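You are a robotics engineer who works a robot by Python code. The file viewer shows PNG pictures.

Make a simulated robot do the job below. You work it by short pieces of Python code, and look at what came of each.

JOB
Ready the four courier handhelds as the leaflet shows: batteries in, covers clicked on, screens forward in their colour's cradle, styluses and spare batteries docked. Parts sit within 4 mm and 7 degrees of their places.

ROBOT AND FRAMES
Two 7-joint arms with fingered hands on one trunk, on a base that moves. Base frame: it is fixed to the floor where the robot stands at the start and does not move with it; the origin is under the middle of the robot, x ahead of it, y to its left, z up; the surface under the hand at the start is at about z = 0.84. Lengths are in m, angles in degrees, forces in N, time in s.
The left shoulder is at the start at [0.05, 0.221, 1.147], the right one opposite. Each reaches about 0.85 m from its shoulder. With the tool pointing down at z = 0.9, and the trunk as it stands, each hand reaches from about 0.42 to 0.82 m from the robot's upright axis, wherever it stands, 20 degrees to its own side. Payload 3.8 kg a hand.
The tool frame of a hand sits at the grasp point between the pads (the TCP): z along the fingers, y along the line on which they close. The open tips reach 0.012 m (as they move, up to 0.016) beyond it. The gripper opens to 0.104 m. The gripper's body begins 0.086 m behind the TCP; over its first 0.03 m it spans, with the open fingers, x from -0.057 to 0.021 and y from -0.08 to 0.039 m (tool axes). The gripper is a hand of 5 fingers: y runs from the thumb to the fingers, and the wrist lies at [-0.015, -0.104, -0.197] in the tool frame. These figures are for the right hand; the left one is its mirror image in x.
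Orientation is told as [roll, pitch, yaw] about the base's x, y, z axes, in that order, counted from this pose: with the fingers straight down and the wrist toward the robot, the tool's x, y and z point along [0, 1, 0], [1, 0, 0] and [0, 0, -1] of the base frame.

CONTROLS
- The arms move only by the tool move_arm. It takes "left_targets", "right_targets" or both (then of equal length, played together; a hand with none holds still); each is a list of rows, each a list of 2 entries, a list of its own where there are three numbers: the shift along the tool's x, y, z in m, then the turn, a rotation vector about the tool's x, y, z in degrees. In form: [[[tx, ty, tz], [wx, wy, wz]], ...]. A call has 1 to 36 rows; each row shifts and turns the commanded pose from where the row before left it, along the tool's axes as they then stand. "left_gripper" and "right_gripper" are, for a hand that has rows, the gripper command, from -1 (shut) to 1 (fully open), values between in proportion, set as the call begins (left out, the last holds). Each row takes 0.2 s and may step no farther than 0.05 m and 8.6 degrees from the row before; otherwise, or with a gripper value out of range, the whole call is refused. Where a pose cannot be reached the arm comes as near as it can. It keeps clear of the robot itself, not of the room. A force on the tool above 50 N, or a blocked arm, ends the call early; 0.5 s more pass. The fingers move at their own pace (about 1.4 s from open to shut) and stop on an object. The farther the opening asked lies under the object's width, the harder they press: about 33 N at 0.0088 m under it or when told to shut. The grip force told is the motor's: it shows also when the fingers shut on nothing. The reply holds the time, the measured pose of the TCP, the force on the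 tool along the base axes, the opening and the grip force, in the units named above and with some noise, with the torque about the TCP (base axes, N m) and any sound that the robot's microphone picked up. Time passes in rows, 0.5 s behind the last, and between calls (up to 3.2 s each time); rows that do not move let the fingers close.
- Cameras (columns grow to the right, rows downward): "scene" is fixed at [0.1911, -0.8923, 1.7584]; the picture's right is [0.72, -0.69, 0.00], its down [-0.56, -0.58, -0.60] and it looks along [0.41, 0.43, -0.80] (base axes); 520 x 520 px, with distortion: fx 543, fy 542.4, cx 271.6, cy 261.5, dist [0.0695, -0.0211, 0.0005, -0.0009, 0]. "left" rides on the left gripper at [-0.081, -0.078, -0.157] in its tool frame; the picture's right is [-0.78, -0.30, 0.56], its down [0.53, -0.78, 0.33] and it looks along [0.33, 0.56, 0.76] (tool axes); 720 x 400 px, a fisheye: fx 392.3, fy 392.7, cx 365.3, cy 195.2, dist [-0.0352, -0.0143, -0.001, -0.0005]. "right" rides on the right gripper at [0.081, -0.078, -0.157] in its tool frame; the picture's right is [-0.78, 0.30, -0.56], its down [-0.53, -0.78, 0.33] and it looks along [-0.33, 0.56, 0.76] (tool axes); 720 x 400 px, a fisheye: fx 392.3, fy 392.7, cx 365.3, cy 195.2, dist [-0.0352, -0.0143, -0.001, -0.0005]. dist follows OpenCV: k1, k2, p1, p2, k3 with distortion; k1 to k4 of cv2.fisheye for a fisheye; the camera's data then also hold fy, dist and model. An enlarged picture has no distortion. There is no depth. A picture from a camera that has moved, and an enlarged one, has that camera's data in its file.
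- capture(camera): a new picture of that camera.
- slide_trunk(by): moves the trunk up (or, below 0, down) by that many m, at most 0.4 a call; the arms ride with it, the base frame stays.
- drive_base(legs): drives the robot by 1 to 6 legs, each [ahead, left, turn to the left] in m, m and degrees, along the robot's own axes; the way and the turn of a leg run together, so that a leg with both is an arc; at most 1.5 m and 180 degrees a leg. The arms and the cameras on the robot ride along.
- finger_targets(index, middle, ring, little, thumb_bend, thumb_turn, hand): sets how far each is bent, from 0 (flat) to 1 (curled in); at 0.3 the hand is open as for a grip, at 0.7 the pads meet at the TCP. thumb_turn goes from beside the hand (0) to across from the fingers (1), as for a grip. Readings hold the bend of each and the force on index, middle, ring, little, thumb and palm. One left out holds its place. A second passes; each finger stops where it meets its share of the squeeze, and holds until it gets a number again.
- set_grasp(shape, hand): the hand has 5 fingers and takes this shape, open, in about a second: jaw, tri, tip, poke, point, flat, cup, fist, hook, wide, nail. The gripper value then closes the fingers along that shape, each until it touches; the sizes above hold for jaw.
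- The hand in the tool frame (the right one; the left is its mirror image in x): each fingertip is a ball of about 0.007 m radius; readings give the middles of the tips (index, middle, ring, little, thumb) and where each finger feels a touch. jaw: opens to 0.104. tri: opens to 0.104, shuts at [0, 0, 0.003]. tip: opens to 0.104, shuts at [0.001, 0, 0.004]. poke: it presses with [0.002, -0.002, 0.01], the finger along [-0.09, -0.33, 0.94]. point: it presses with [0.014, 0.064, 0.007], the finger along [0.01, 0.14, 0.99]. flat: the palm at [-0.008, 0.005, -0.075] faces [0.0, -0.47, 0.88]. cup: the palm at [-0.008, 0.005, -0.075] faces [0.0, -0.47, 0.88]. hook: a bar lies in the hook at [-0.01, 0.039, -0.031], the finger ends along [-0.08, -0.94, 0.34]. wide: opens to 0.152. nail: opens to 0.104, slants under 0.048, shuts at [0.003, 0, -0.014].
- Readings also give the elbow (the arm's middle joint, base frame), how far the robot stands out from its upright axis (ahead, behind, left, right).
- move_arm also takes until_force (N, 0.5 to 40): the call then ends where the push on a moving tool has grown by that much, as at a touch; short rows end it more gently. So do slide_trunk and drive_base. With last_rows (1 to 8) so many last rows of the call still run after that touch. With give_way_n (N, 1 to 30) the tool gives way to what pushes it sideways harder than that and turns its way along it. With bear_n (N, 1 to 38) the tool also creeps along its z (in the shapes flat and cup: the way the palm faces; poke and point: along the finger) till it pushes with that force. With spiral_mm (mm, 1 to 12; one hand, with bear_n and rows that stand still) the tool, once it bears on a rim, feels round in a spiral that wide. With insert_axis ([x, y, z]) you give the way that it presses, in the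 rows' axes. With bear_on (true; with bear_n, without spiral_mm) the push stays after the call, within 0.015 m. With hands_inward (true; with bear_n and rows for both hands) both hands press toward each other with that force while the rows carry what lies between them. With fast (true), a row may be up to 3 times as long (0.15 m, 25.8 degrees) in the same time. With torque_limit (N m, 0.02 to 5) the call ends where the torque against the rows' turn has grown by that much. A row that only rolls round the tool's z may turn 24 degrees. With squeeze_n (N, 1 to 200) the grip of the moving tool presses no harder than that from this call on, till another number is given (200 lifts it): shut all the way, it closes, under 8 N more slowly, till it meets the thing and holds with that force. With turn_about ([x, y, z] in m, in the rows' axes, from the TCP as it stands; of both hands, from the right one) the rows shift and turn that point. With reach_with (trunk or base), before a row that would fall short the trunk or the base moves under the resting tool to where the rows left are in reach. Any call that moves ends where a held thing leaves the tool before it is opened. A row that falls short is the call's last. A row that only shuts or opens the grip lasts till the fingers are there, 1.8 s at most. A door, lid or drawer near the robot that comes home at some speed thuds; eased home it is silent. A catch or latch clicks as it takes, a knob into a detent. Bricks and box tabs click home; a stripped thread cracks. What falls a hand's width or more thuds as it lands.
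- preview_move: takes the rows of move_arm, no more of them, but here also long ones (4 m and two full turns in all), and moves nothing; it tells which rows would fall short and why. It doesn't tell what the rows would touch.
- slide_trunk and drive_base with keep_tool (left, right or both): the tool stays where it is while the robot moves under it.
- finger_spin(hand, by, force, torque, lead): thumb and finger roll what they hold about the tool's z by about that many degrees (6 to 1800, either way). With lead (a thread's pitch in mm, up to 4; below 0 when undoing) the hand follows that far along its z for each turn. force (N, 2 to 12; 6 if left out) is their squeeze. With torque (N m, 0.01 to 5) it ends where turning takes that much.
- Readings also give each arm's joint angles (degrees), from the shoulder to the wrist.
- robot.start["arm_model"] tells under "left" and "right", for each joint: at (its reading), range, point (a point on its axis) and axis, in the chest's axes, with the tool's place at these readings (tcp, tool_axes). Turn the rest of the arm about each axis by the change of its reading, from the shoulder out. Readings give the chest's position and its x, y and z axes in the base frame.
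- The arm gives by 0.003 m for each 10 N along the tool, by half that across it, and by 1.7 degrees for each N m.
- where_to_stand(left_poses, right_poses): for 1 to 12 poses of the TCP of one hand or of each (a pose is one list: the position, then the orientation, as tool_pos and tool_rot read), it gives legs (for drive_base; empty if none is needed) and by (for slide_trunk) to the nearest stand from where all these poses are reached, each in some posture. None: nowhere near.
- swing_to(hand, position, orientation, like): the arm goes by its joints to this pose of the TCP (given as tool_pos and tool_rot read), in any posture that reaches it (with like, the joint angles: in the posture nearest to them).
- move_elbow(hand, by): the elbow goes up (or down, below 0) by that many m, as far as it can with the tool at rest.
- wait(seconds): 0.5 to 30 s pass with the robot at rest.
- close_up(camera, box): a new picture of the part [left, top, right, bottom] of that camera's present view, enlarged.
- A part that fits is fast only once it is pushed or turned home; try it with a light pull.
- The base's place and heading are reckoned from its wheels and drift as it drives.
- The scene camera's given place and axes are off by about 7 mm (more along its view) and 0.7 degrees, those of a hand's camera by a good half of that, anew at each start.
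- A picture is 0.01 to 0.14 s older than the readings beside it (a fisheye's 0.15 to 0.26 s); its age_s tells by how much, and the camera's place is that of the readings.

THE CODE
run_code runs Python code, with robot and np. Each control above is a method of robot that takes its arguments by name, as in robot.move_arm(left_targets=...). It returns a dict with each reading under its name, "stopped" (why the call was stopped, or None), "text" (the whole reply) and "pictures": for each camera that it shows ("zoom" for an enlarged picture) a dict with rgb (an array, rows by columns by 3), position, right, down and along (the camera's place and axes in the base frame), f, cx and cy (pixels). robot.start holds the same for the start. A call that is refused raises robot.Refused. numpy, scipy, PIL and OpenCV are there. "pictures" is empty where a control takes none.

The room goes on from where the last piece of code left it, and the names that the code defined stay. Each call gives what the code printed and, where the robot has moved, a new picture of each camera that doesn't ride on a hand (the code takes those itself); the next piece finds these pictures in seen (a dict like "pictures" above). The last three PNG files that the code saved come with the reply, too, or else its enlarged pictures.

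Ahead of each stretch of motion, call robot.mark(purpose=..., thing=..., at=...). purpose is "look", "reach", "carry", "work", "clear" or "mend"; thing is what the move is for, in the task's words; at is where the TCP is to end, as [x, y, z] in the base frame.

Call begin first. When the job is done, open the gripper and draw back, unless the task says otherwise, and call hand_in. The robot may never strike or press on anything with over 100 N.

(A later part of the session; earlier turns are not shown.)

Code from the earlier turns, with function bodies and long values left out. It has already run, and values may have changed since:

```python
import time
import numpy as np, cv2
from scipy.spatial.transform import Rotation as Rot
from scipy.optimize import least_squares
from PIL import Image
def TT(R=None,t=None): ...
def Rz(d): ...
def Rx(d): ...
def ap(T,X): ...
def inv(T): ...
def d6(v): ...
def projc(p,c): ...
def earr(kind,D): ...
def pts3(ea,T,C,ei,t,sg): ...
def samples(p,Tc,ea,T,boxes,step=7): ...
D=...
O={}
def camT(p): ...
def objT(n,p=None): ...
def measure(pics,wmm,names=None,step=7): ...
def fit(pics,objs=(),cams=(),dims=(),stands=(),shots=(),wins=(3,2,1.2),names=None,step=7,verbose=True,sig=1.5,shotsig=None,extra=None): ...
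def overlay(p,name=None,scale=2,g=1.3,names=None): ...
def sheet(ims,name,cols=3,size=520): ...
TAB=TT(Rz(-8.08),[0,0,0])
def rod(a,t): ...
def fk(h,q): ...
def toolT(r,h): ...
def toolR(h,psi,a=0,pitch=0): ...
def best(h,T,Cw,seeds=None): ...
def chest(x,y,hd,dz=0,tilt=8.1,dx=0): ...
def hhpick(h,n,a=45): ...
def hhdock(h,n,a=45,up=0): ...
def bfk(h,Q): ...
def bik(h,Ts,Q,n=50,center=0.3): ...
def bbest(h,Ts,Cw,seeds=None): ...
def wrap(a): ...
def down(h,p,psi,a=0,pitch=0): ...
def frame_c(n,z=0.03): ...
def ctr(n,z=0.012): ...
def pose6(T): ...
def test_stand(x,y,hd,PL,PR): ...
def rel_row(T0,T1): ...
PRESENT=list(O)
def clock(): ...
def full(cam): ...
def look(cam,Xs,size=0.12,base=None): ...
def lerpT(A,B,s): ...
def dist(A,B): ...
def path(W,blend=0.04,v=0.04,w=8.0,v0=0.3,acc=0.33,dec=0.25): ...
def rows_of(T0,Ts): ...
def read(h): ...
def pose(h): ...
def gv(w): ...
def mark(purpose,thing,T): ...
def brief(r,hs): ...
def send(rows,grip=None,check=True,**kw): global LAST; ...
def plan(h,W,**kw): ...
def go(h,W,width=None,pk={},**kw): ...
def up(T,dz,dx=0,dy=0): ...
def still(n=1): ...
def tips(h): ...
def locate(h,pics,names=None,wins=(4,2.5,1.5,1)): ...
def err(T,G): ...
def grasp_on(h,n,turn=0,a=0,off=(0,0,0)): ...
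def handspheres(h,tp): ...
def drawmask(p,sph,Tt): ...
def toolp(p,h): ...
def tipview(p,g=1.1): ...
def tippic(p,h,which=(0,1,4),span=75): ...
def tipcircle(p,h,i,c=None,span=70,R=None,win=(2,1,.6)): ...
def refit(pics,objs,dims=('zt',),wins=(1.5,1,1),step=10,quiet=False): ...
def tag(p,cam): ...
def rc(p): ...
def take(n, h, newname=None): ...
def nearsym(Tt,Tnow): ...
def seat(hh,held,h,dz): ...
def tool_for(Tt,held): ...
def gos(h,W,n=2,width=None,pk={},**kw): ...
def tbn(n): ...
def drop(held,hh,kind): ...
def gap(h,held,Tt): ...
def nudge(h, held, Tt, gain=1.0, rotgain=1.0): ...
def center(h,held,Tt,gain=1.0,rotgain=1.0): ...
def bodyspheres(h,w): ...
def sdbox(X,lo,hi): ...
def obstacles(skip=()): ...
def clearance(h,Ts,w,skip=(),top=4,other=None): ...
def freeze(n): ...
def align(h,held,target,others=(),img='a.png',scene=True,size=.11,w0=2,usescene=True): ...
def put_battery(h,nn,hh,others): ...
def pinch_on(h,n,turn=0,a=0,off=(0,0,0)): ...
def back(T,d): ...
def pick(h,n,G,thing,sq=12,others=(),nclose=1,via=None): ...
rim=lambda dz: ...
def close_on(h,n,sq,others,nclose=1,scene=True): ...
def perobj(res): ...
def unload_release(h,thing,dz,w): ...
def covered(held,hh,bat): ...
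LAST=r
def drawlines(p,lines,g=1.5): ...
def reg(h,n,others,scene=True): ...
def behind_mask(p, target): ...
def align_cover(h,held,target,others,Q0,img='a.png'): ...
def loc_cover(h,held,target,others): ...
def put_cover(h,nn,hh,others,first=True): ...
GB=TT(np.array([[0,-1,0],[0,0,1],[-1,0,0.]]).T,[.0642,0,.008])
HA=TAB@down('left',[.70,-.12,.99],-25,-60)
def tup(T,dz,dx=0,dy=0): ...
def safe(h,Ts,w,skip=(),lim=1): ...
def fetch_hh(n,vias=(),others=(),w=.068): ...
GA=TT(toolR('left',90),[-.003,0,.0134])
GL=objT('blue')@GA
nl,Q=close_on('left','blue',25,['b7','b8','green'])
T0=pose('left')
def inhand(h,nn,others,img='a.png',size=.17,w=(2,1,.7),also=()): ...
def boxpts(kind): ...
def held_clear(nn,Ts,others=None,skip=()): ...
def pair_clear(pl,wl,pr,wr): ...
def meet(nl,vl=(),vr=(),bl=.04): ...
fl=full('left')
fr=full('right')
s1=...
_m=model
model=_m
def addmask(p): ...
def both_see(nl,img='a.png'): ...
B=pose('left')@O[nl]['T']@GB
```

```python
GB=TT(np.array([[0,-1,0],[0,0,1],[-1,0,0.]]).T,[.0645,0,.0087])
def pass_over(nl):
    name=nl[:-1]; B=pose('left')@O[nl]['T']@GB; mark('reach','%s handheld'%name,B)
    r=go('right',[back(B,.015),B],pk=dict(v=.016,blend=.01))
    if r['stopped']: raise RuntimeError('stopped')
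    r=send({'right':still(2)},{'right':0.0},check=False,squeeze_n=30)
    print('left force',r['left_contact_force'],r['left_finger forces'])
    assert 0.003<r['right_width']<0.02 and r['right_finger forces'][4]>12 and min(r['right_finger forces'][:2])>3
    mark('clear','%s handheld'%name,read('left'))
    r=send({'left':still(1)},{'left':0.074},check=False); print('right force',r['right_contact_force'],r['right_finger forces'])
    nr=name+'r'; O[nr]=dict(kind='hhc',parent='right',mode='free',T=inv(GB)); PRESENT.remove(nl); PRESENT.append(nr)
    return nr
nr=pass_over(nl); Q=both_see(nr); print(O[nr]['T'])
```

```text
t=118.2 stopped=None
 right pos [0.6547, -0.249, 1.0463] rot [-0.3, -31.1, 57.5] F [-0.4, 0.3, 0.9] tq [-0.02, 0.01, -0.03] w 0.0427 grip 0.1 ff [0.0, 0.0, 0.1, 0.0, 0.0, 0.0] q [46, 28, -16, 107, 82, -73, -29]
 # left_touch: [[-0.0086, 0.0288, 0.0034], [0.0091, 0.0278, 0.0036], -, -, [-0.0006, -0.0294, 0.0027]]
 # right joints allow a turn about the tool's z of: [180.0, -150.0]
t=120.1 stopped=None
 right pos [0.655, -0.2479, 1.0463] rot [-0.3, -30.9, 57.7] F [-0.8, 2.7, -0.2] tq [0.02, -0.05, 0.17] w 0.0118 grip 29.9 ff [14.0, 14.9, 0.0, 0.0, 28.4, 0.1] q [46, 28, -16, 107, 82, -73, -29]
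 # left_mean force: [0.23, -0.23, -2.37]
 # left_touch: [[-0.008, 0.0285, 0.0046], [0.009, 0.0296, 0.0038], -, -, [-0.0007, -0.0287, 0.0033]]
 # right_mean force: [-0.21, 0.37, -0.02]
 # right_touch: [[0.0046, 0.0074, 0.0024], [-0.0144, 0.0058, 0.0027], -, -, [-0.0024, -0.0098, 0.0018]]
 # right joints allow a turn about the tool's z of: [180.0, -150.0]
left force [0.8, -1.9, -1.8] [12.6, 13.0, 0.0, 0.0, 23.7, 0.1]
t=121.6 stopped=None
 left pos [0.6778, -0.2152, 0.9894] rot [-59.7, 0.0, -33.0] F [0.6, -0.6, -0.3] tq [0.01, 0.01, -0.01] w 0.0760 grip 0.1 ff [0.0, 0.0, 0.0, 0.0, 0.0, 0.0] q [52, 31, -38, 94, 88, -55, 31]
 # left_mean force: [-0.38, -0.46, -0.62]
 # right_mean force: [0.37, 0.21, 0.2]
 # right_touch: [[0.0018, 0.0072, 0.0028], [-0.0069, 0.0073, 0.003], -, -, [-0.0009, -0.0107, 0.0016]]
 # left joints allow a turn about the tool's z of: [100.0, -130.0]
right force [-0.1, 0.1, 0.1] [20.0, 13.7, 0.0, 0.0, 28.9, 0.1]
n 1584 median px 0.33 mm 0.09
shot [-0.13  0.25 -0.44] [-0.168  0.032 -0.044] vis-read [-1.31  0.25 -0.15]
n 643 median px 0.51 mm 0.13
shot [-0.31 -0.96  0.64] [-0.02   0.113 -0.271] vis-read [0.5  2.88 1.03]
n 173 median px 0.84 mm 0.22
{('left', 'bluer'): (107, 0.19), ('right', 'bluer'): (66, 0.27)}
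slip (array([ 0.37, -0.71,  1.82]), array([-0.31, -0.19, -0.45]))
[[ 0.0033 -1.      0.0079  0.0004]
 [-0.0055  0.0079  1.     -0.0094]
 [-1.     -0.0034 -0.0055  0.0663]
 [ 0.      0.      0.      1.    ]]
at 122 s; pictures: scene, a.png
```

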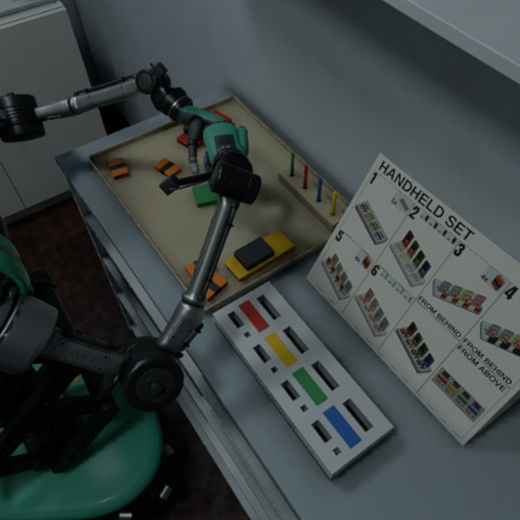

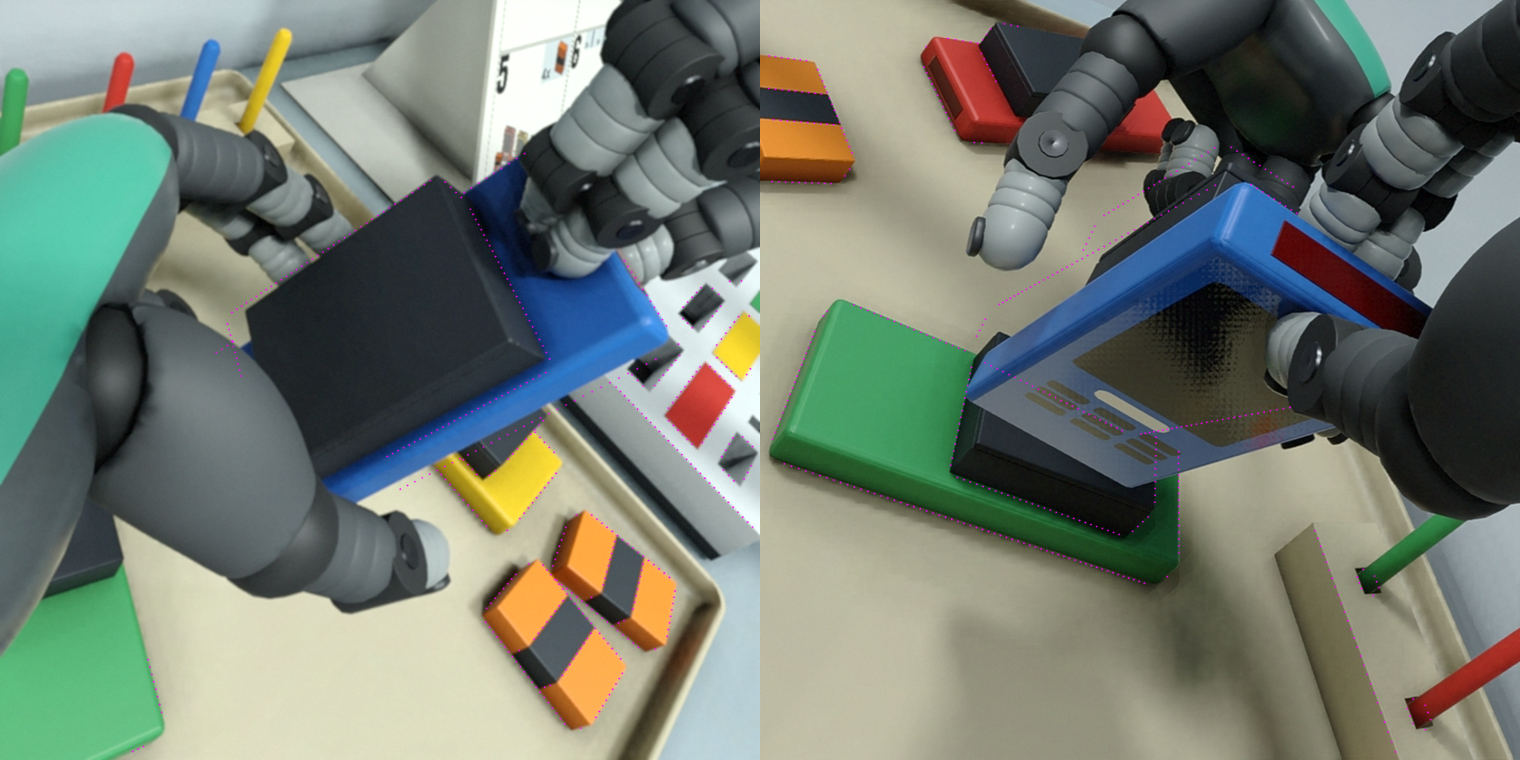

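```python
r=robot.wait(seconds=0.5); LAST=r; brief(r,['left','right']); print(tips('right'))
Q=both_see(nr,None)
def refit_pitch(nn,Q,rng=range(-20,21,2)):
    best=None; T0=inv(GB)
    for a in rng:
        O[nn]['T']=TT(None,[0,0,.003])@TT(Rx(a))@TT(None,[0,0,-.003])@T0
        M=measure(Q,1.2,[nn]); sc=sum((s['w']*np.exp(-(s['off']/s['pic']['f']*s['dep']/.001)**2)).sum() for s in M)
        if best is None or sc>best[0]: best=(sc,a,O[nn]['T'].copy())
    O[nn]['T']=best[2]; print('coarse pitch',best[:2]); res=fit(Q,objs=[nn],names=[nn],wins=(3,2,1.2,.8,.6)); perobj(res); print(err(O[nn]['T'],T0))
refit_pitch(nr,Q); sheet([overlay(p,g=1.6) for p in Q],'a.png',2,760)
```

```text
t=122.1 stopped=None
 left pos [0.6777, -0.2152, 0.9894] rot [-59.7, 0.0, -33.0] F [0.4, 0.4, 0.0] tq [0.01, 0.03, 0.03] w 0.0750 grip 0.1 ff [0.0, 0.0, 0.1, 0.0, 0.0, 0.1] q [52, 31, -38, 94, 88, -55, 31]
 right pos [0.6552, -0.2499, 1.0445] rot [-0.3, -30.9, 57.4] F [1.0, -0.2, -0.2] tq [-0.08, 0.03, -0.03] w 0.0108 grip 29.9 ff [20.0, 13.6, 0.1, 0.0, 29.0, 0.0] q [46, 28, -16, 107, 82, -73, -29]
 # left_mean force: [0.15, 0.06, -0.03]
 # right_mean force: [-0.35, -0.02, 0.12]
 # right_touch: [[0.0025, 0.0072, 0.004], [-0.0072, 0.0072, 0.0035], -, -, [-0.001, -0.0099, 0.0021]]
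[[ 0.003   0.0098  0.0033]
 [-0.0081  0.0099  0.0029]
 [-0.0252 -0.0045 -0.0646]
 [-0.0375 -0.0056 -0.0707]
 [-0.0005 -0.014   0.0013]]
n 1578 median px 0.33 mm 0.09
shot [-0.09  0.25 -0.36] [-0.173  0.04  -0.048] vis-read [-1.27  0.16 -0.28]
n 643 median px 0.50 mm 0.12
shot [-0.19 -0.81  0.72] [-0.003  0.097 -0.247] vis-read [0.63 2.75 1.  ]
n 178 median px 0.82 mm 0.23
{('left', 'bluer'): (113, 0.2), ('right', 'bluer'): (65, 0.27)}
slip (array([ 0.82, -0.77,  0.12]), array([0.44, 0.98, 0.59]))
coarse pitch (np.float64(109.51443478827898), 6)
n 197 median px 0.89 mm 0.22
{('left', 'bluer'): (117, 0.17), ('right', 'bluer'): (80, 0.33)}
(array([-1.41, -5.84, -0.89]), array([ 6.52, -2.88,  0.14]))
at 122 s; pictures: scene, a.png
```

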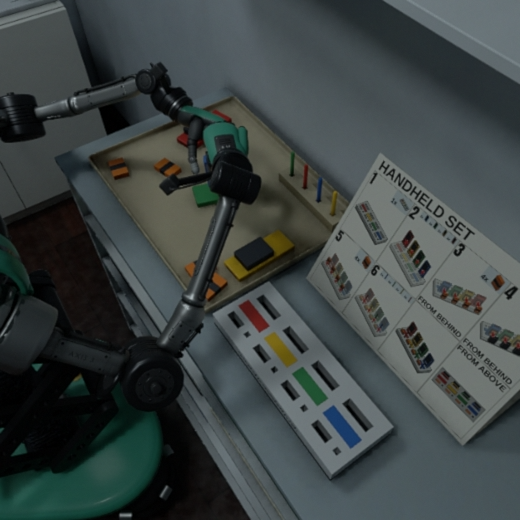

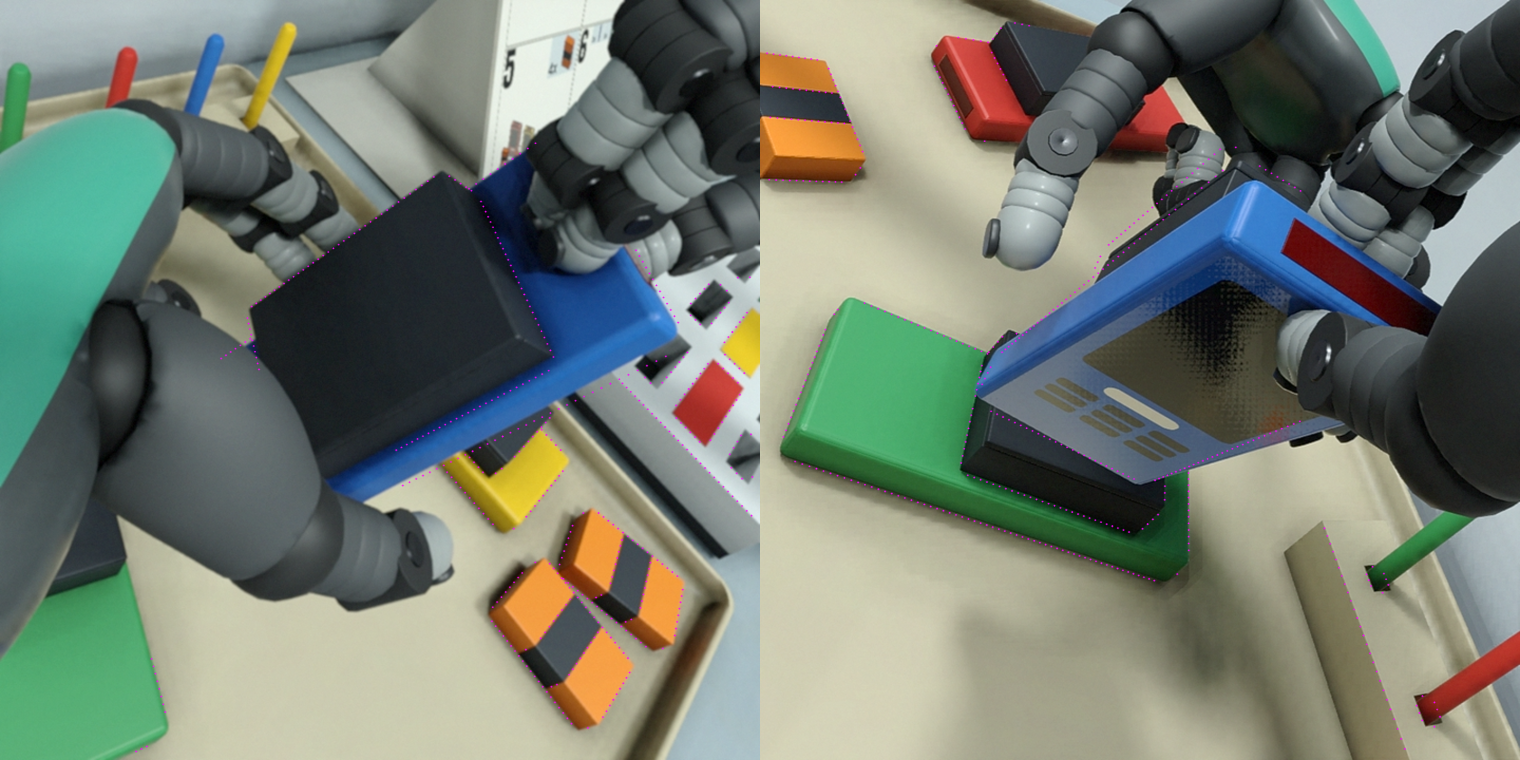

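```python
def score(Q,nn,w=1.2):
    M=measure(Q,w,[nn]); return sum((s['w']*np.exp(-(s['off']/s['pic']['f']*s['dep']/.0005)**2)).sum() for s in M)
def multistart(nn,Q,starts,wins=(4,3,2,1.2,.8)):
    out=[]
    for T in starts:
        O[nn]['T']=T.copy(); fit(Q,objs=[nn],names=[nn],wins=wins,verbose=False); out.append((score(Q,nn),O[nn]['T'].copy()))
    out.sort(key=lambda x:-x[0]); print([round(o[0]) for o in out]); O[nn]['T']=out[0][1]
    res=fit(Q,objs=[nn],names=[nn],wins=(.8,.6)); perobj(res)
piv=lambda R: TT(None,[0,0,.003])@TT(R)@TT(None,[0,0,-.003])
multistart(nr,Q,[piv(Rx(a)@Rz(b))@inv(GB) for a in(6,9,12) for b in(-4,0,4)]); print(err(O[nr]['T'],inv(GB)))
sheet([overlay(p,g=1.6) for p in Q],'a.png',2,760)
```

```text
[221, 221, 221, 221, 220, 136, 89, 88, 74]
n 266 median px 0.33 mm 0.09
{('left', 'bluer'): (138, 0.11), ('right', 'bluer'): (128, 0.08)}
(array([-2.26, -7.57,  0.45]), array([ 4.54, -1.32,  3.04]))
at 122 s; pictures: a.png
```

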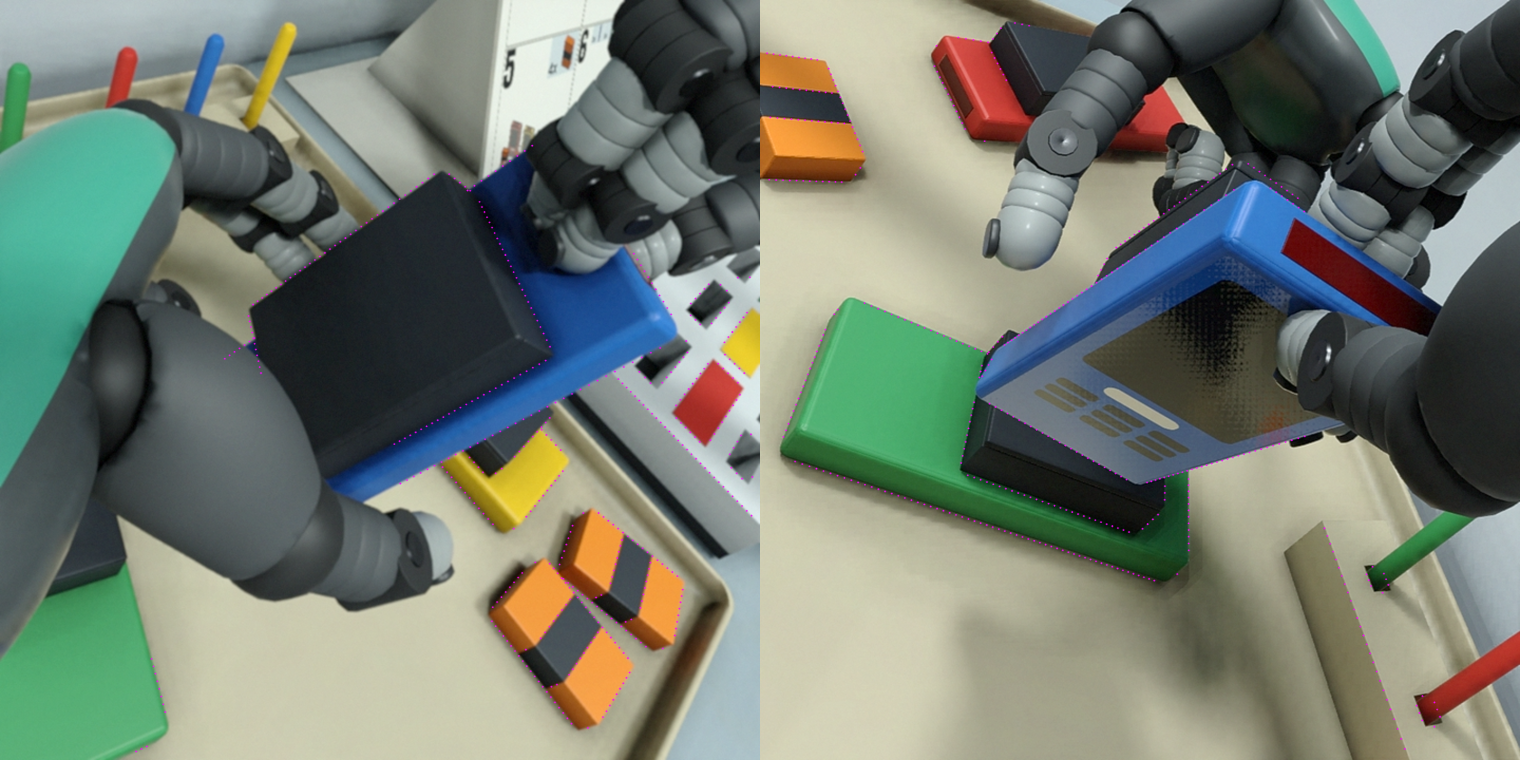

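```python
IDX=dict(red=0,yellow=1,green=2,blue=3)
RUP=np.array([[0,0,1],[0,-1,0],[1,0,0.]]).T
def cradle(c,dz): return objT('dock')@TT(RUP,[D['hsx']-.0081,(1.5-IDX[c])*D['dp'],D['hL']/2+dz])
def to_dock(nr,c,left_goal,wl=.068,hover=.012,lvia=()):
    TL=pose('left'); TR=pose('right'); G=tool_for(cradle(c,hover),nr); Hw=TR@O[nr]['T']
    out=TT(None,-.045*Hw[:3,2]+[0,0,.015])@TR
    pr=path([TR,out,up(G,.022),G],blend=[.03,.02],w=7)
    pl=path([TL,back(TL,.05)]+list(lvia)+list(left_goal),blend=.03,w=7.5,v=.03)
    c1=held_clear(nr,pr[3:],('left',pl[3:],.074)); c2=pair_clear(pl,.074,pr,.02); c3=clearance('left',pl,.074); c4=clearance('right',pr,.02); print(len(pl),len(pr),c1,c2,c3,c4)
    assert min(c1.values())>3 and c2>10 and min(c3.values())>5 and min(c4.values())>3
    mark('carry','%s handheld into its cradle'%c,up(G,-.04))
    rr=rows_of(TR,pr)+still(2); rl=rows_of(TL,pl)
    return send({'left':rl,'right':rr})
GL=objT('green')@GA
r=to_dock(nr,'blue',[up(GL,.09),up(GL,.04)],lvia=[lerpT(tup(HA,.02,0,.07),up(GL,.13),.4)])
def dock_see(nr,c,img='a.png',starts=None,w=(2,1.2,.8,.6)):
    f=full('right'); dT=objT('dock'); y=(1.5-IDX[c])*D['dp']
    P=look('right',[ap(dT,[0,y+dy,0]) for dy in(0,.08,.16)],.13,f)
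    for p in P: p['skip']=[n for n in p['objs'] if n!='dock']
    locate('right',P)
    Q=look('right',[nr],.16,f)+look('scene',[nr],.19)
    if starts: multistart(nr,Q,starts)
    else: res=fit(Q,objs=[nr],names=[nr],wins=w); perobj(res)
    for p in P: p['skip']=[]
    if img: sheet([overlay(p,g=1.5) for p in Q+P[:1]],img,3,600)
    return P,Q
def tipgap(h,nn,Tt,end):
    Tw=pose(h)@O[nn]['T']; Di=TAB[:3,:3].T; d=Di@(ap(Tw,end)-ap(Tt,end))*1000; a=Di@Rot.from_matrix(Tw[:3,:3]@Tt[:3,:3].T).as_rotvec(degrees=True)
    print('end off mm',d.round(2),'tilt deg',a.round(2)); return d,a
HEND=np.array([-D['hL']/2,0,.0081])
T1=O[nr]['T'].copy(); P,Q=dock_see(nr,'blue',starts=[piv(Rx(a))@T1 for a in(-5,-2.5,0,2)]); print(err(O[nr]['T'],T1)); tipgap('right',nr,cradle('blue',0),HEND)
```

```text
20 16 {'dock': 12.0, 'yellow': 30.5, 'top': 48.1, 'rim': 50.2} 54.4 {'green': 17.5, 'top': 41.4, 'b3': 88.7, 'shelf': 92.2} {'shelf': 136.9, 'dock': 138.1, 'yellow': 144.3, 'leaflet': 163.2}
t=127.3 stopped=None
 left pos [0.7202, -0.1712, 0.8983] rot [-0.2, 0.2, 63.9] F [0.5, -0.8, 0.0] tq [-0.01, -0.01, 0.01] w 0.0750 grip 0.1 ff [0.0, 0.0, 0.0, 0.0, 0.1, 0.1] q [94, 2, -94, 61, 62, -110, 131]
 right pos [0.5324, -0.7415, 1.0268] rot [1.7, -4.9, -5.1] F [0.2, 0.5, 1.5] tq [0.01, 0.01, -0.03] w 0.0085 grip 30.3 ff [11.6, 14.0, 0.0, 0.0, 25.5, 0.0] q [28, 66, 18, 83, 74, -83, -18]
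 # right_touch: [[0.0085, 0.0072, 0.0029], [-0.0111, 0.0069, 0.0044], -, -, [-0.0028, -0.0088, 0.0021]]
 # left joints allow a turn about the tool's z of: [200.0, -30.0]
 # right joints allow a turn about the tool's z of: [100.0, -60.0]
n 1678 median px 0.20 mm 0.07
shot [ 0.18  1.42 -0.69] [-0.004 -0.051 -0.019] vis-read [-1.25  0.35 -0.9 ]
[74, 53, 47, 44]
n 132 median px 0.56 mm 0.17
{('right', 'bluer'): (94, 0.2), ('scene', 'bluer'): (38, 0.11)}
(array([ 1.18, -0.05,  3.55]), array([ 3.31, -2.06,  7.72]))
end off mm [-5.2  -2.24  3.26] tilt deg [-1.11  3.26 -7.68]
at 127 s; pictures: scene, a.png
```

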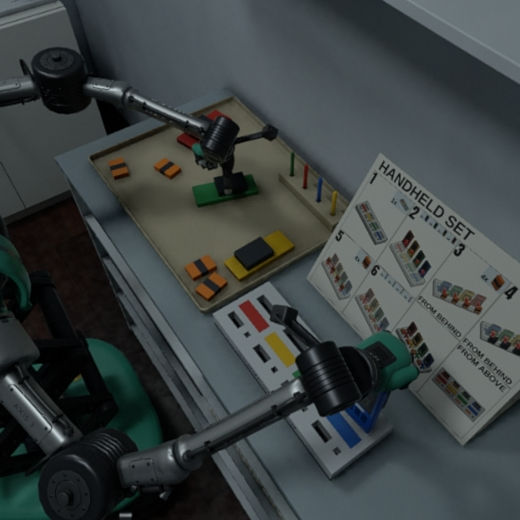

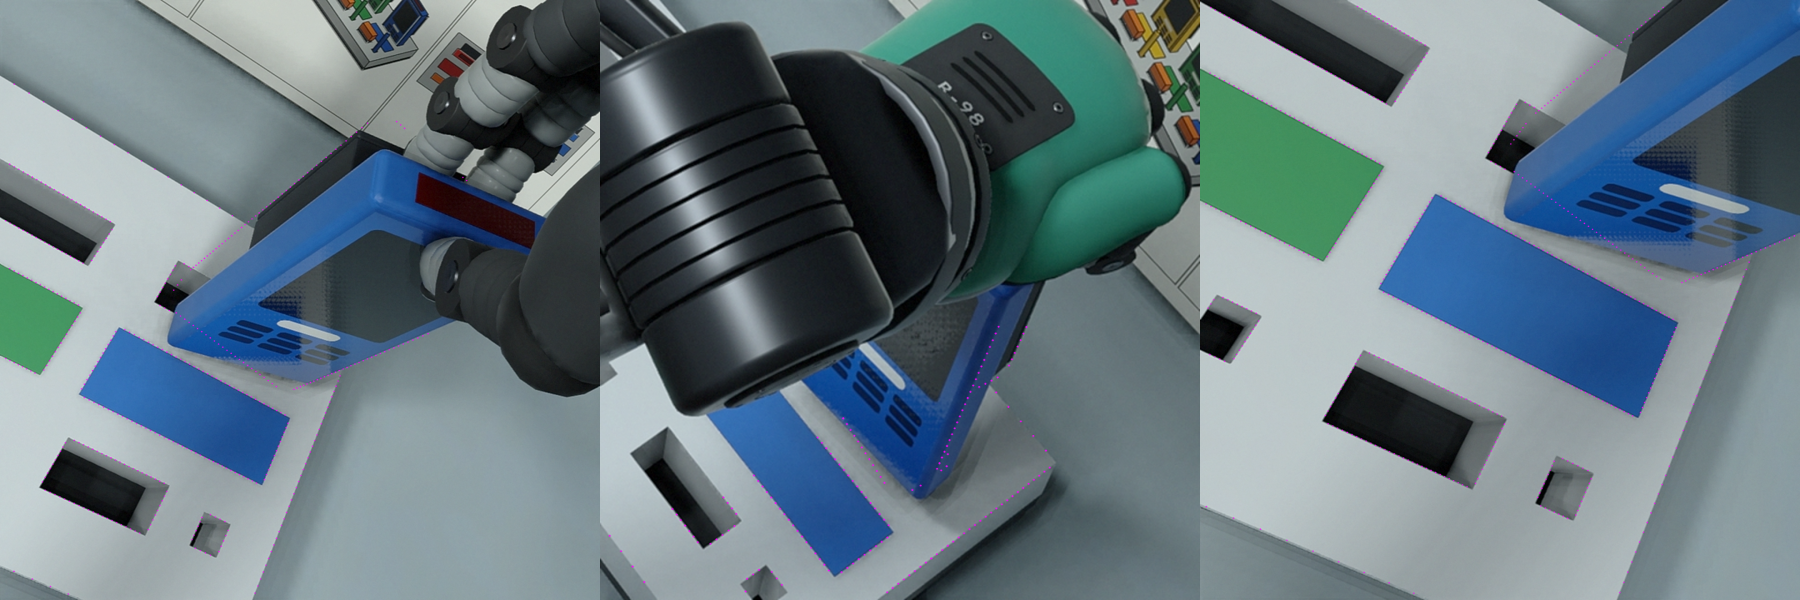

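```python
def pnp(nn,obs):
    T0=O[nn]['T'].copy()
    def f(x):
        O[nn]['T']=T0@d6(x); return np.concatenate([(projc(p,ap(inv(camT(p))@objT(nn,p),[X]))[0]-uv)/p['f']*np.linalg.norm(ap(objT(nn,p),X)-camT(p)[:3,3])*1000 for p,X,uv in obs]+[x*.5])
    s=least_squares(f,np.zeros(6)); print(f(s.x).round(1))
L2_,W2_=D['hL']/2-.001,D['hW']/2-.001; k=720/600; k2=520/600
pnp(nr,[(Q[0],[-L2_,-W2_,.001],np.array([170,343])*k),(Q[0],[-L2_,W2_,.001],np.array([308,384])*k),(Q[0],[L2_,-W2_,.015],np.array([383,151])*k),(Q[0],[L2_,-W2_,.001],np.array([378,203])*k),(Q[1],[-L2_,W2_,.001],np.array([321,497])*k2)])
res=fit(Q,objs=[nr],names=[nr],wins=(2.5,1.5,1,.7,.6)); perobj(res); print(err(O[nr]['T'],inv(GB))); tipgap('right',nr,cradle('blue',0),HEND)
print(tips('right'),'top end in tool',ap(O[nr]['T'],[D['hL']/2,0,.008]))
sheet([overlay(p,g=1.5) for p in Q],'a.png',2,760)
```

```text
[-0.8 -0.1  0.5  0.   0.6 -0.1 -0.4  0.1  0.3  0.2  0.   0.  -0.   0.2 -0.   0. ]
n 167 median px 0.28 mm 0.09
{('right', 'bluer'): (130, 0.07), ('scene', 'bluer'): (37, 0.22)}
(array([ -7.54, -10.37,   0.5 ]), array([ 8.66, -1.62, -8.34]))
end off mm [-8.46 -6.08  6.28] tilt deg [-0.38  3.78 11.51]
[[ 0.0088  0.011   0.0039]
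 [-0.0121  0.0112  0.0031]
 [-0.0259 -0.0041 -0.0663]
 [-0.0375 -0.0048 -0.0701]
 [-0.0028 -0.013   0.0018]] top end in tool [-0.0036 -0.0005 -0.0054]
at 127 s; pictures: a.png
```

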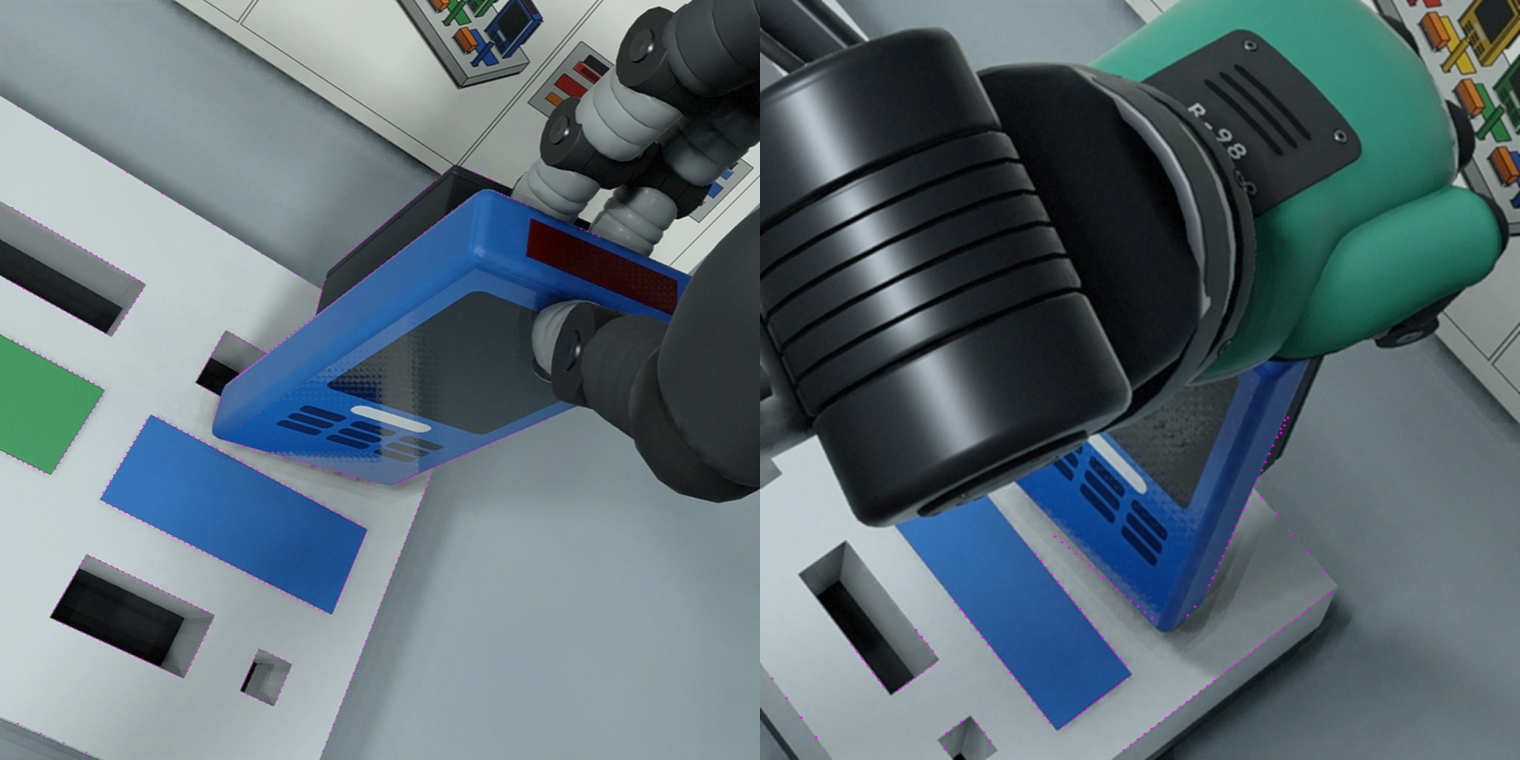

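```python
G=tool_for(cradle('blue',.007),nr); T0=pose('right')
r=send({'right':rows_of(T0,path([T0,G],v=.012,w=4))+still(2)},{'right':0.0},squeeze_n=20)
T1=O[nr]['T'].copy(); P,Q=dock_see(nr,'blue',w=(4,3,2,1.2,.8,.6)); print(err(O[nr]['T'],T1)); tipgap('right',nr,cradle('blue',0),HEND); print(tips('right'))
```

```text
t=129.4 stopped=None
 right pos [0.5341, -0.7382, 1.0295] rot [2.5, -8.4, -16.7] F [0.5, 0.5, 0.0] tq [-0.07, 0.01, -0.03] w 0.0097 grip 19.6 ff [8.9, 8.3, 0.0, 0.1, 17.3, 0.1] q [19, 62, 26, 92, 64, -80, -4]
 # left_mean force: [0.19, 0.29, 0.01]
 # right_mean force: [0.39, 0.04, 0.16]
 # right_touch: [[0.0101, 0.0067, 0.0041], [-0.0098, 0.0044, 0.0032], -, -, [-0.0009, -0.0099, 0.0034]]
 # right joints allow a turn about the tool's z of: [90.0, -80.0]
n 1664 median px 0.13 mm 0.05
shot [ 0.65  0.93 -0.94] [ 0.06   0.009 -0.089] vis-read [-1.56  0.57 -1.07]
n 103 median px 1.21 mm 0.35
{('right', 'bluer'): (84, 0.32), ('scene', 'bluer'): (19, 0.63)}
(array([-0.18, -0.28, -4.86]), array([ 2.89,  2.63, -8.13]))
end off mm [-3.79  2.99 12.93] tilt deg [1.88 2.45 8.32]
[[ 0.0094  0.011   0.0044]
 [-0.0101  0.01    0.0044]
 [-0.0259 -0.0041 -0.0663]
 [-0.0375 -0.0048 -0.0701]
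 [ 0.0006 -0.0152  0.0032]]
at 129 s; pictures: scene, a.png
```

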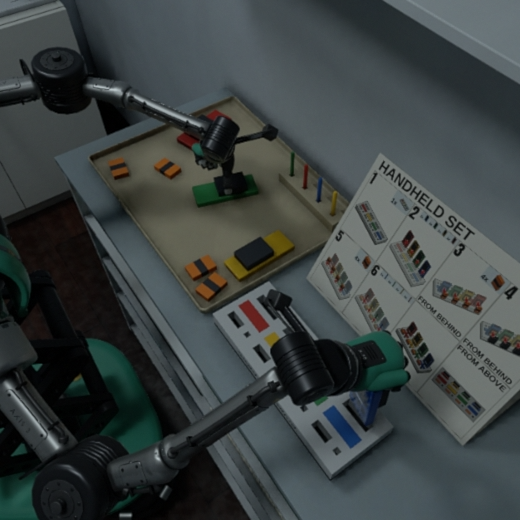

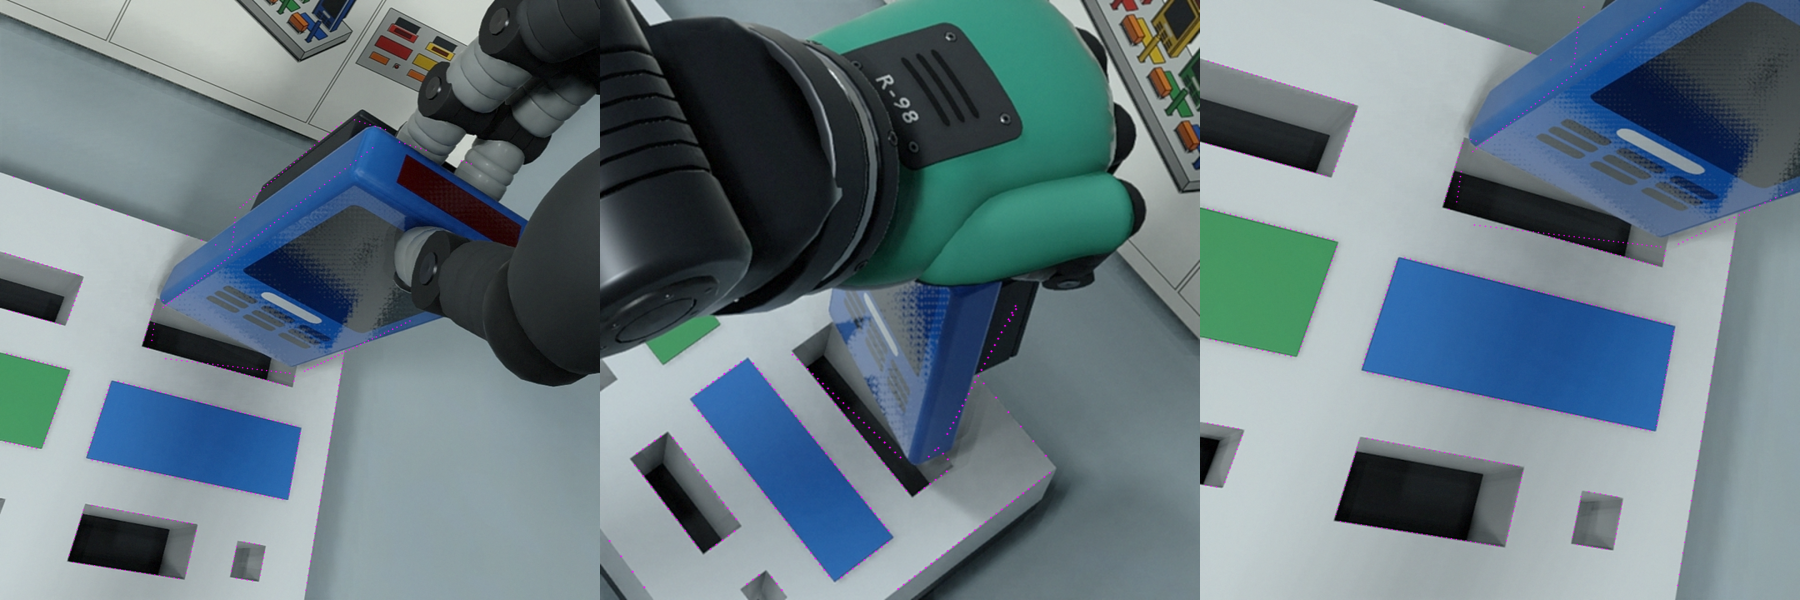

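```python
src10=r'''
CH=dict(blue=lambda r,g,b:(b-r)/(b+r+10),red=lambda r,g,b:(r-g)/(r+g+10),green=lambda r,g,b:(g-r)/(g+r+10),yellow=lambda r,g,b:(r+g-2*b)/(r+g+2*b+10))
def coarse(nn,Q,colour,T0,grid,pivot=(0,0,.003),top=6):
    ea=earr(O[nn]['kind'],D); O[nn]['T']=T0.copy(); data=[]
    for p in Q:
        im=p['rgb'].astype(np.float32); like=np.clip(CH[colour](im[...,0],im[...,1],im[...,2])/.35,0,1); ppm=p['f']/np.linalg.norm(objT(nn,p)[:3,3]-camT(p)[:3,3])/1000
        like=cv2.GaussianBlur(like,(0,0),ppm*.7); Tc=camT(p); T=objT(nn,p)
        s=samples(p,Tc,ea,T,[(inv(T),lo,hi) for lo,hi in ea['bx']],9)
        if s is None: continue
        k=s['ei']<12; ei,t,sg=s['ei'][k],s['t'][k],s['sg'][k]
        P,d,n=pts3(ea,T,Tc[:3,3],ei,t,sg); n=n*sg[:,None]; Ti=inv(T)
        data.append((p,like,inv(Tc)@T@inv(T0),ap(T0@Ti,P-.0012*n),ap(T0@Ti,P+.0012*n)))
    G=np.array(np.meshgrid(*grid)).reshape(6,-1).T; R=Rot.from_rotvec(np.radians(G[:,3:])).as_matrix(); pv=np.array(pivot); tr=pv-R@pv+G[:,:3]; sc=np.zeros(len(G))
    for p,like,A,Pi,Po in data:
        for X,sgn in((Pi,1),(Po,-1)):
            Y=np.einsum('nij,kj->nki',R,X)+tr[:,None]; uv=projc(p,ap(A,Y.reshape(-1,3))).round().astype(int); h,w=like.shape
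            sc+=sgn*like[np.clip(uv[:,1],0,h-1),np.clip(uv[:,0],0,w-1)].reshape(len(G),-1).sum(1)
    o=np.argsort(-sc)[:top]; print('coarse',G[o[0]],sc[o].round())
    return [TT(R[i],tr[i])@T0 for i in o]
GRID=[np.array([-.003,0,.003]),np.array([-.0015,0,.0015]),np.array([-.002,.001,.004]),np.arange(-8,14.1,1.),np.arange(-5,5.1,1.25),np.arange(-12,12.1,3)]
'''
open('/workdir/coarse.py','w').write(src10); exec(src10)
def find_hh(nn,Q,colour):
    st=coarse(nn,Q,colour,inv(GB),GRID,top=4); multistart(nn,Q,st,wins=(2.5,1.5,1,.7)); print('in hand vs plan',err(O[nn]['T'],inv(GB)),'top end',ap(O[nn]['T'],[D['hL']/2,0,.008]))
t0=time.time(); find_hh(nr,Q,'blue'); print(time.time()-t0); tipgap('right',nr,cradle('blue',0),HEND)
sheet([overlay(p,g=1.5) for p in Q],'a.png',2,760)
```

```text
coarse [-0.003  -0.0015  0.004   5.     -1.25    3.    ] [44. 44. 44. 44.]
[129, 129, 129, 129]
n 165 median px 0.30 mm 0.09
{('right', 'bluer'): (123, 0.07), ('scene', 'bluer'): (42, 0.47)}
in hand vs plan (array([-3.43, -7.83,  2.08]), array([ 5.15, -2.11,  1.42])) top end [-0.0011 -0.002  -0.0048]
4.882927656173706
end off mm [7.82 1.93 7.94] tilt deg [  0.08  -3.21 -10.04]
at 129 s; pictures: a.png
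```

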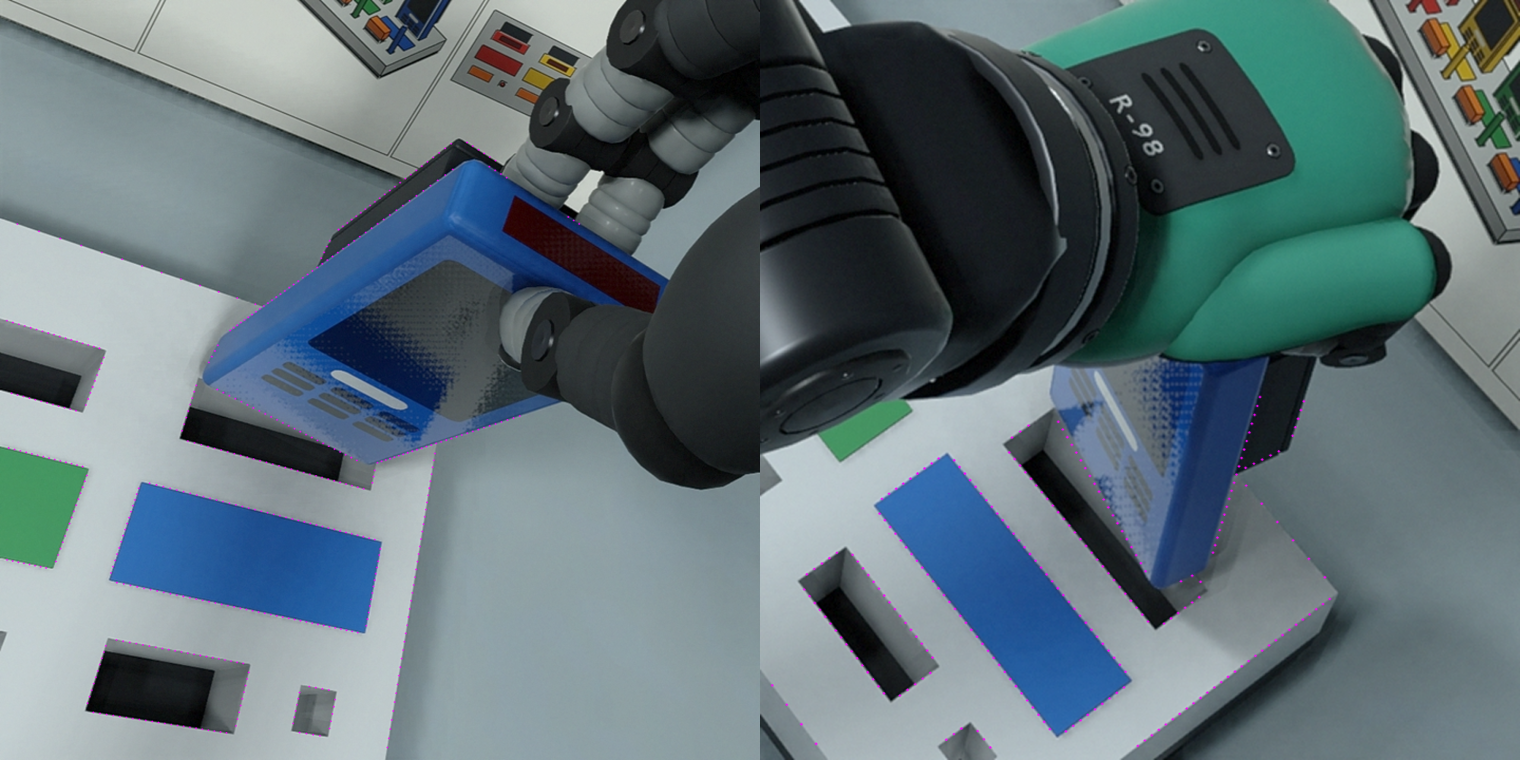

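```python
def dock_see(nr,c,img='a.png',full_search=True):
    f=full('right'); dT=objT('dock'); y=(1.5-IDX[c])*D['dp']
    P=look('right',[ap(dT,[0,y+dy,0]) for dy in(0,.08,.16)],.13,f)
    for p in P: p['skip']=[n for n in p['objs'] if n!='dock']
    locate('right',P)
    Q=look('right',[nr],.16,f)+look('scene',[nr],.19); T1=O[nr]['T'].copy()
    if full_search: find_hh(nr,Q,c)
    else: res=fit(Q,objs=[nr],names=[nr],wins=(1.5,1,.7,.6)); perobj(res)
    print('change in hand',err(O[nr]['T'],T1))
    for p in P: p['skip']=[]
    if img: sheet([overlay(p,g=1.5) for p in Q],img,2,700)
    return tipgap('right',nr,cradle(c,0),HEND)
r=robot.wait(seconds=0.5); LAST=r; brief(r,['right']); print(tips('right'))
d,a=dock_see(nr,'blue')
```

```text
t=129.9 stopped=None
 right pos [0.5339, -0.738, 1.029] rot [2.5, -8.4, -16.7] F [0.5, 0.3, 0.1] tq [0.01, 0.01, -0.01] w 0.0098 grip 20.6 ff [8.9, 8.1, 0.1, 0.1, 17.3, 0.0] q [19, 62, 26, 92, 64, -80, -4]
 # left_mean force: [-0.29, -0.25, -0.01]
 # right_mean force: [0.29, 0.1, 0.0]
 # right_touch: [[0.0104, 0.0066, 0.0045], [-0.009, 0.0056, 0.0033], -, -, [-0.0001, -0.01, 0.0033]]
[[ 0.0094  0.011   0.0044]
 [-0.0102  0.0096  0.0021]
 [-0.0259 -0.0041 -0.0663]
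 [-0.0375 -0.0048 -0.0701]
 [ 0.0006 -0.0152  0.0032]]
n 1668 median px 0.13 mm 0.05
shot [ 0.53  0.98 -0.98] [ 0.06   0.032 -0.081] vis-read [-1.62  0.56 -1.03]
coarse [-0.003  -0.0015  0.004   5.     -1.25    6.    ] [47. 46. 45. 44.]
[141, 141, 141, 141]
n 163 median px 0.27 mm 0.08
{('right', 'bluer'): (117, 0.07), ('scene', 'bluer'): (46, 0.16)}
in hand vs plan (array([-2.98, -7.17,  3.04]), array([ 4.57, -2.45,  5.31])) top end [-0.0009 -0.002  -0.004 ]
change in hand (array([0.45, 0.66, 0.96]), array([-0.64, -0.52,  3.86]))
end off mm [8.86 1.57 6.75] tilt deg [ -0.01  -3.71 -13.96]
at 130 s; pictures: scene, a.png
```

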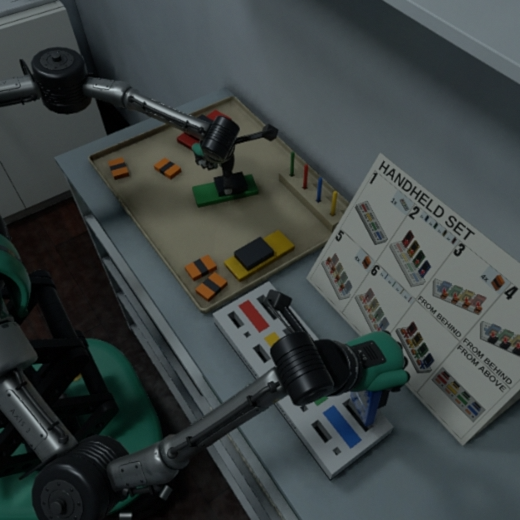

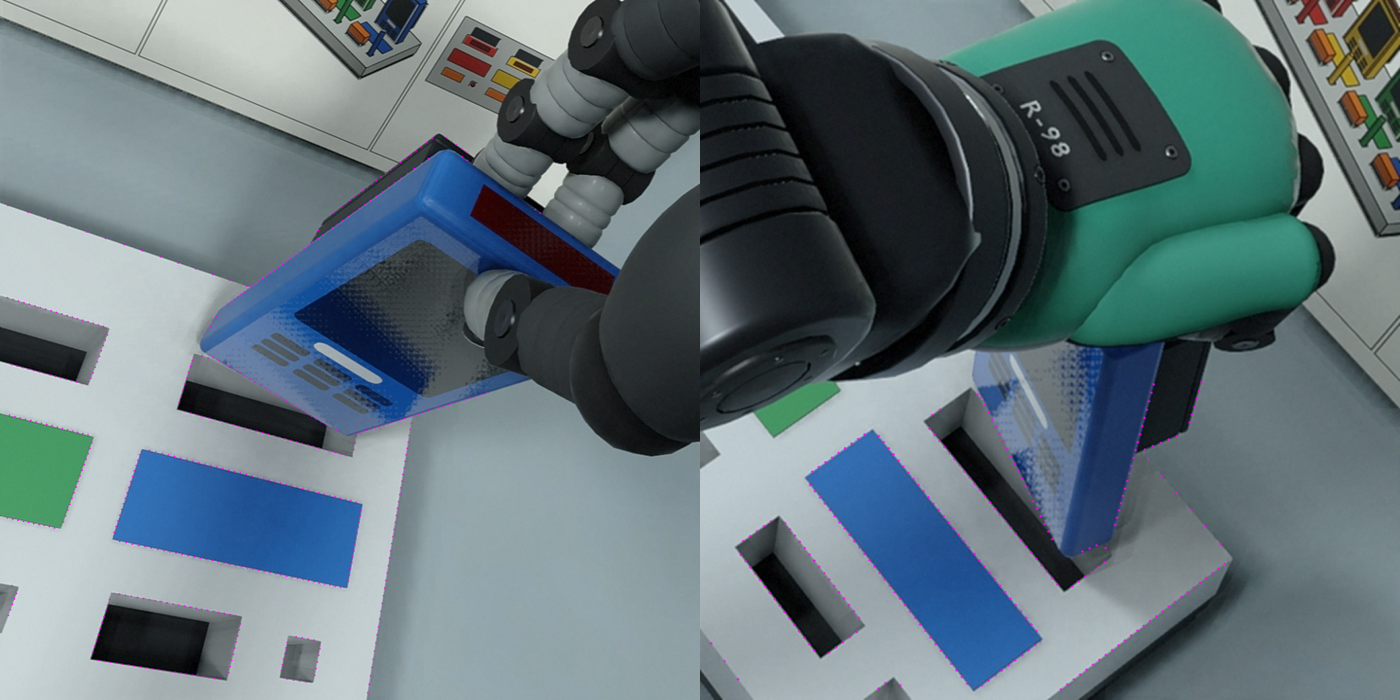

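```python
G=tool_for(cradle('blue',.0035),nr); T0=pose('right')
r=send({'right':rows_of(T0,path([T0,G],v=.012,w=6))+still(1)})
d,a=dock_see(nr,'blue'); print(tips('right'))
```

```text
t=131.5 stopped=None
 right pos [0.5338, -0.7397, 1.0273] rot [2.1, -4.6, -2.7] F [-0.2, 1.3, 0.4] tq [0.0, 0.01, 0.01] w 0.0097 grip 19.5 ff [9.3, 7.7, 0.0, 0.0, 17.1, 0.0] q [29, 66, 16, 81, 76, -84, -20]
 # right_touch: [[0.0101, 0.0069, 0.0043], [-0.009, 0.0049, 0.0025], -, -, [-0.0005, -0.01, 0.0032]]
 # right joints allow a turn about the tool's z of: [100.0, -60.0]
n 1707 median px 0.16 mm 0.05
shot [ 0.23  0.23 -1.38] [-0.187  0.181 -0.031] vis-read [-2.23  0.77 -1.52]
coarse [ 0.     -0.0015  0.004   5.     -3.75    3.    ] [45. 44. 44. 43.]
[136, 136, 136, 112]
n 151 median px 0.21 mm 0.06
{('right', 'bluer'): (118, 0.05), ('scene', 'bluer'): (33, 0.22)}
in hand vs plan (array([-3.26, -6.69,  2.71]), array([ 4.09, -2.77,  4.64])) top end [-0.0006 -0.0021 -0.0044]
change in hand (array([-0.28,  0.47, -0.33]), array([-0.45, -0.31, -0.69]))
end off mm [ 0.33 -0.52  4.85] tilt deg [-0.54 -0.36  0.5 ]
[[ 0.0094  0.011   0.0044]
 [-0.0102  0.0096  0.0021]
 [-0.0259 -0.0041 -0.0663]
 [-0.0375 -0.0048 -0.0701]
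 [ 0.0006 -0.0152  0.0032]]
at 132 s; pictures: scene, a.png
```

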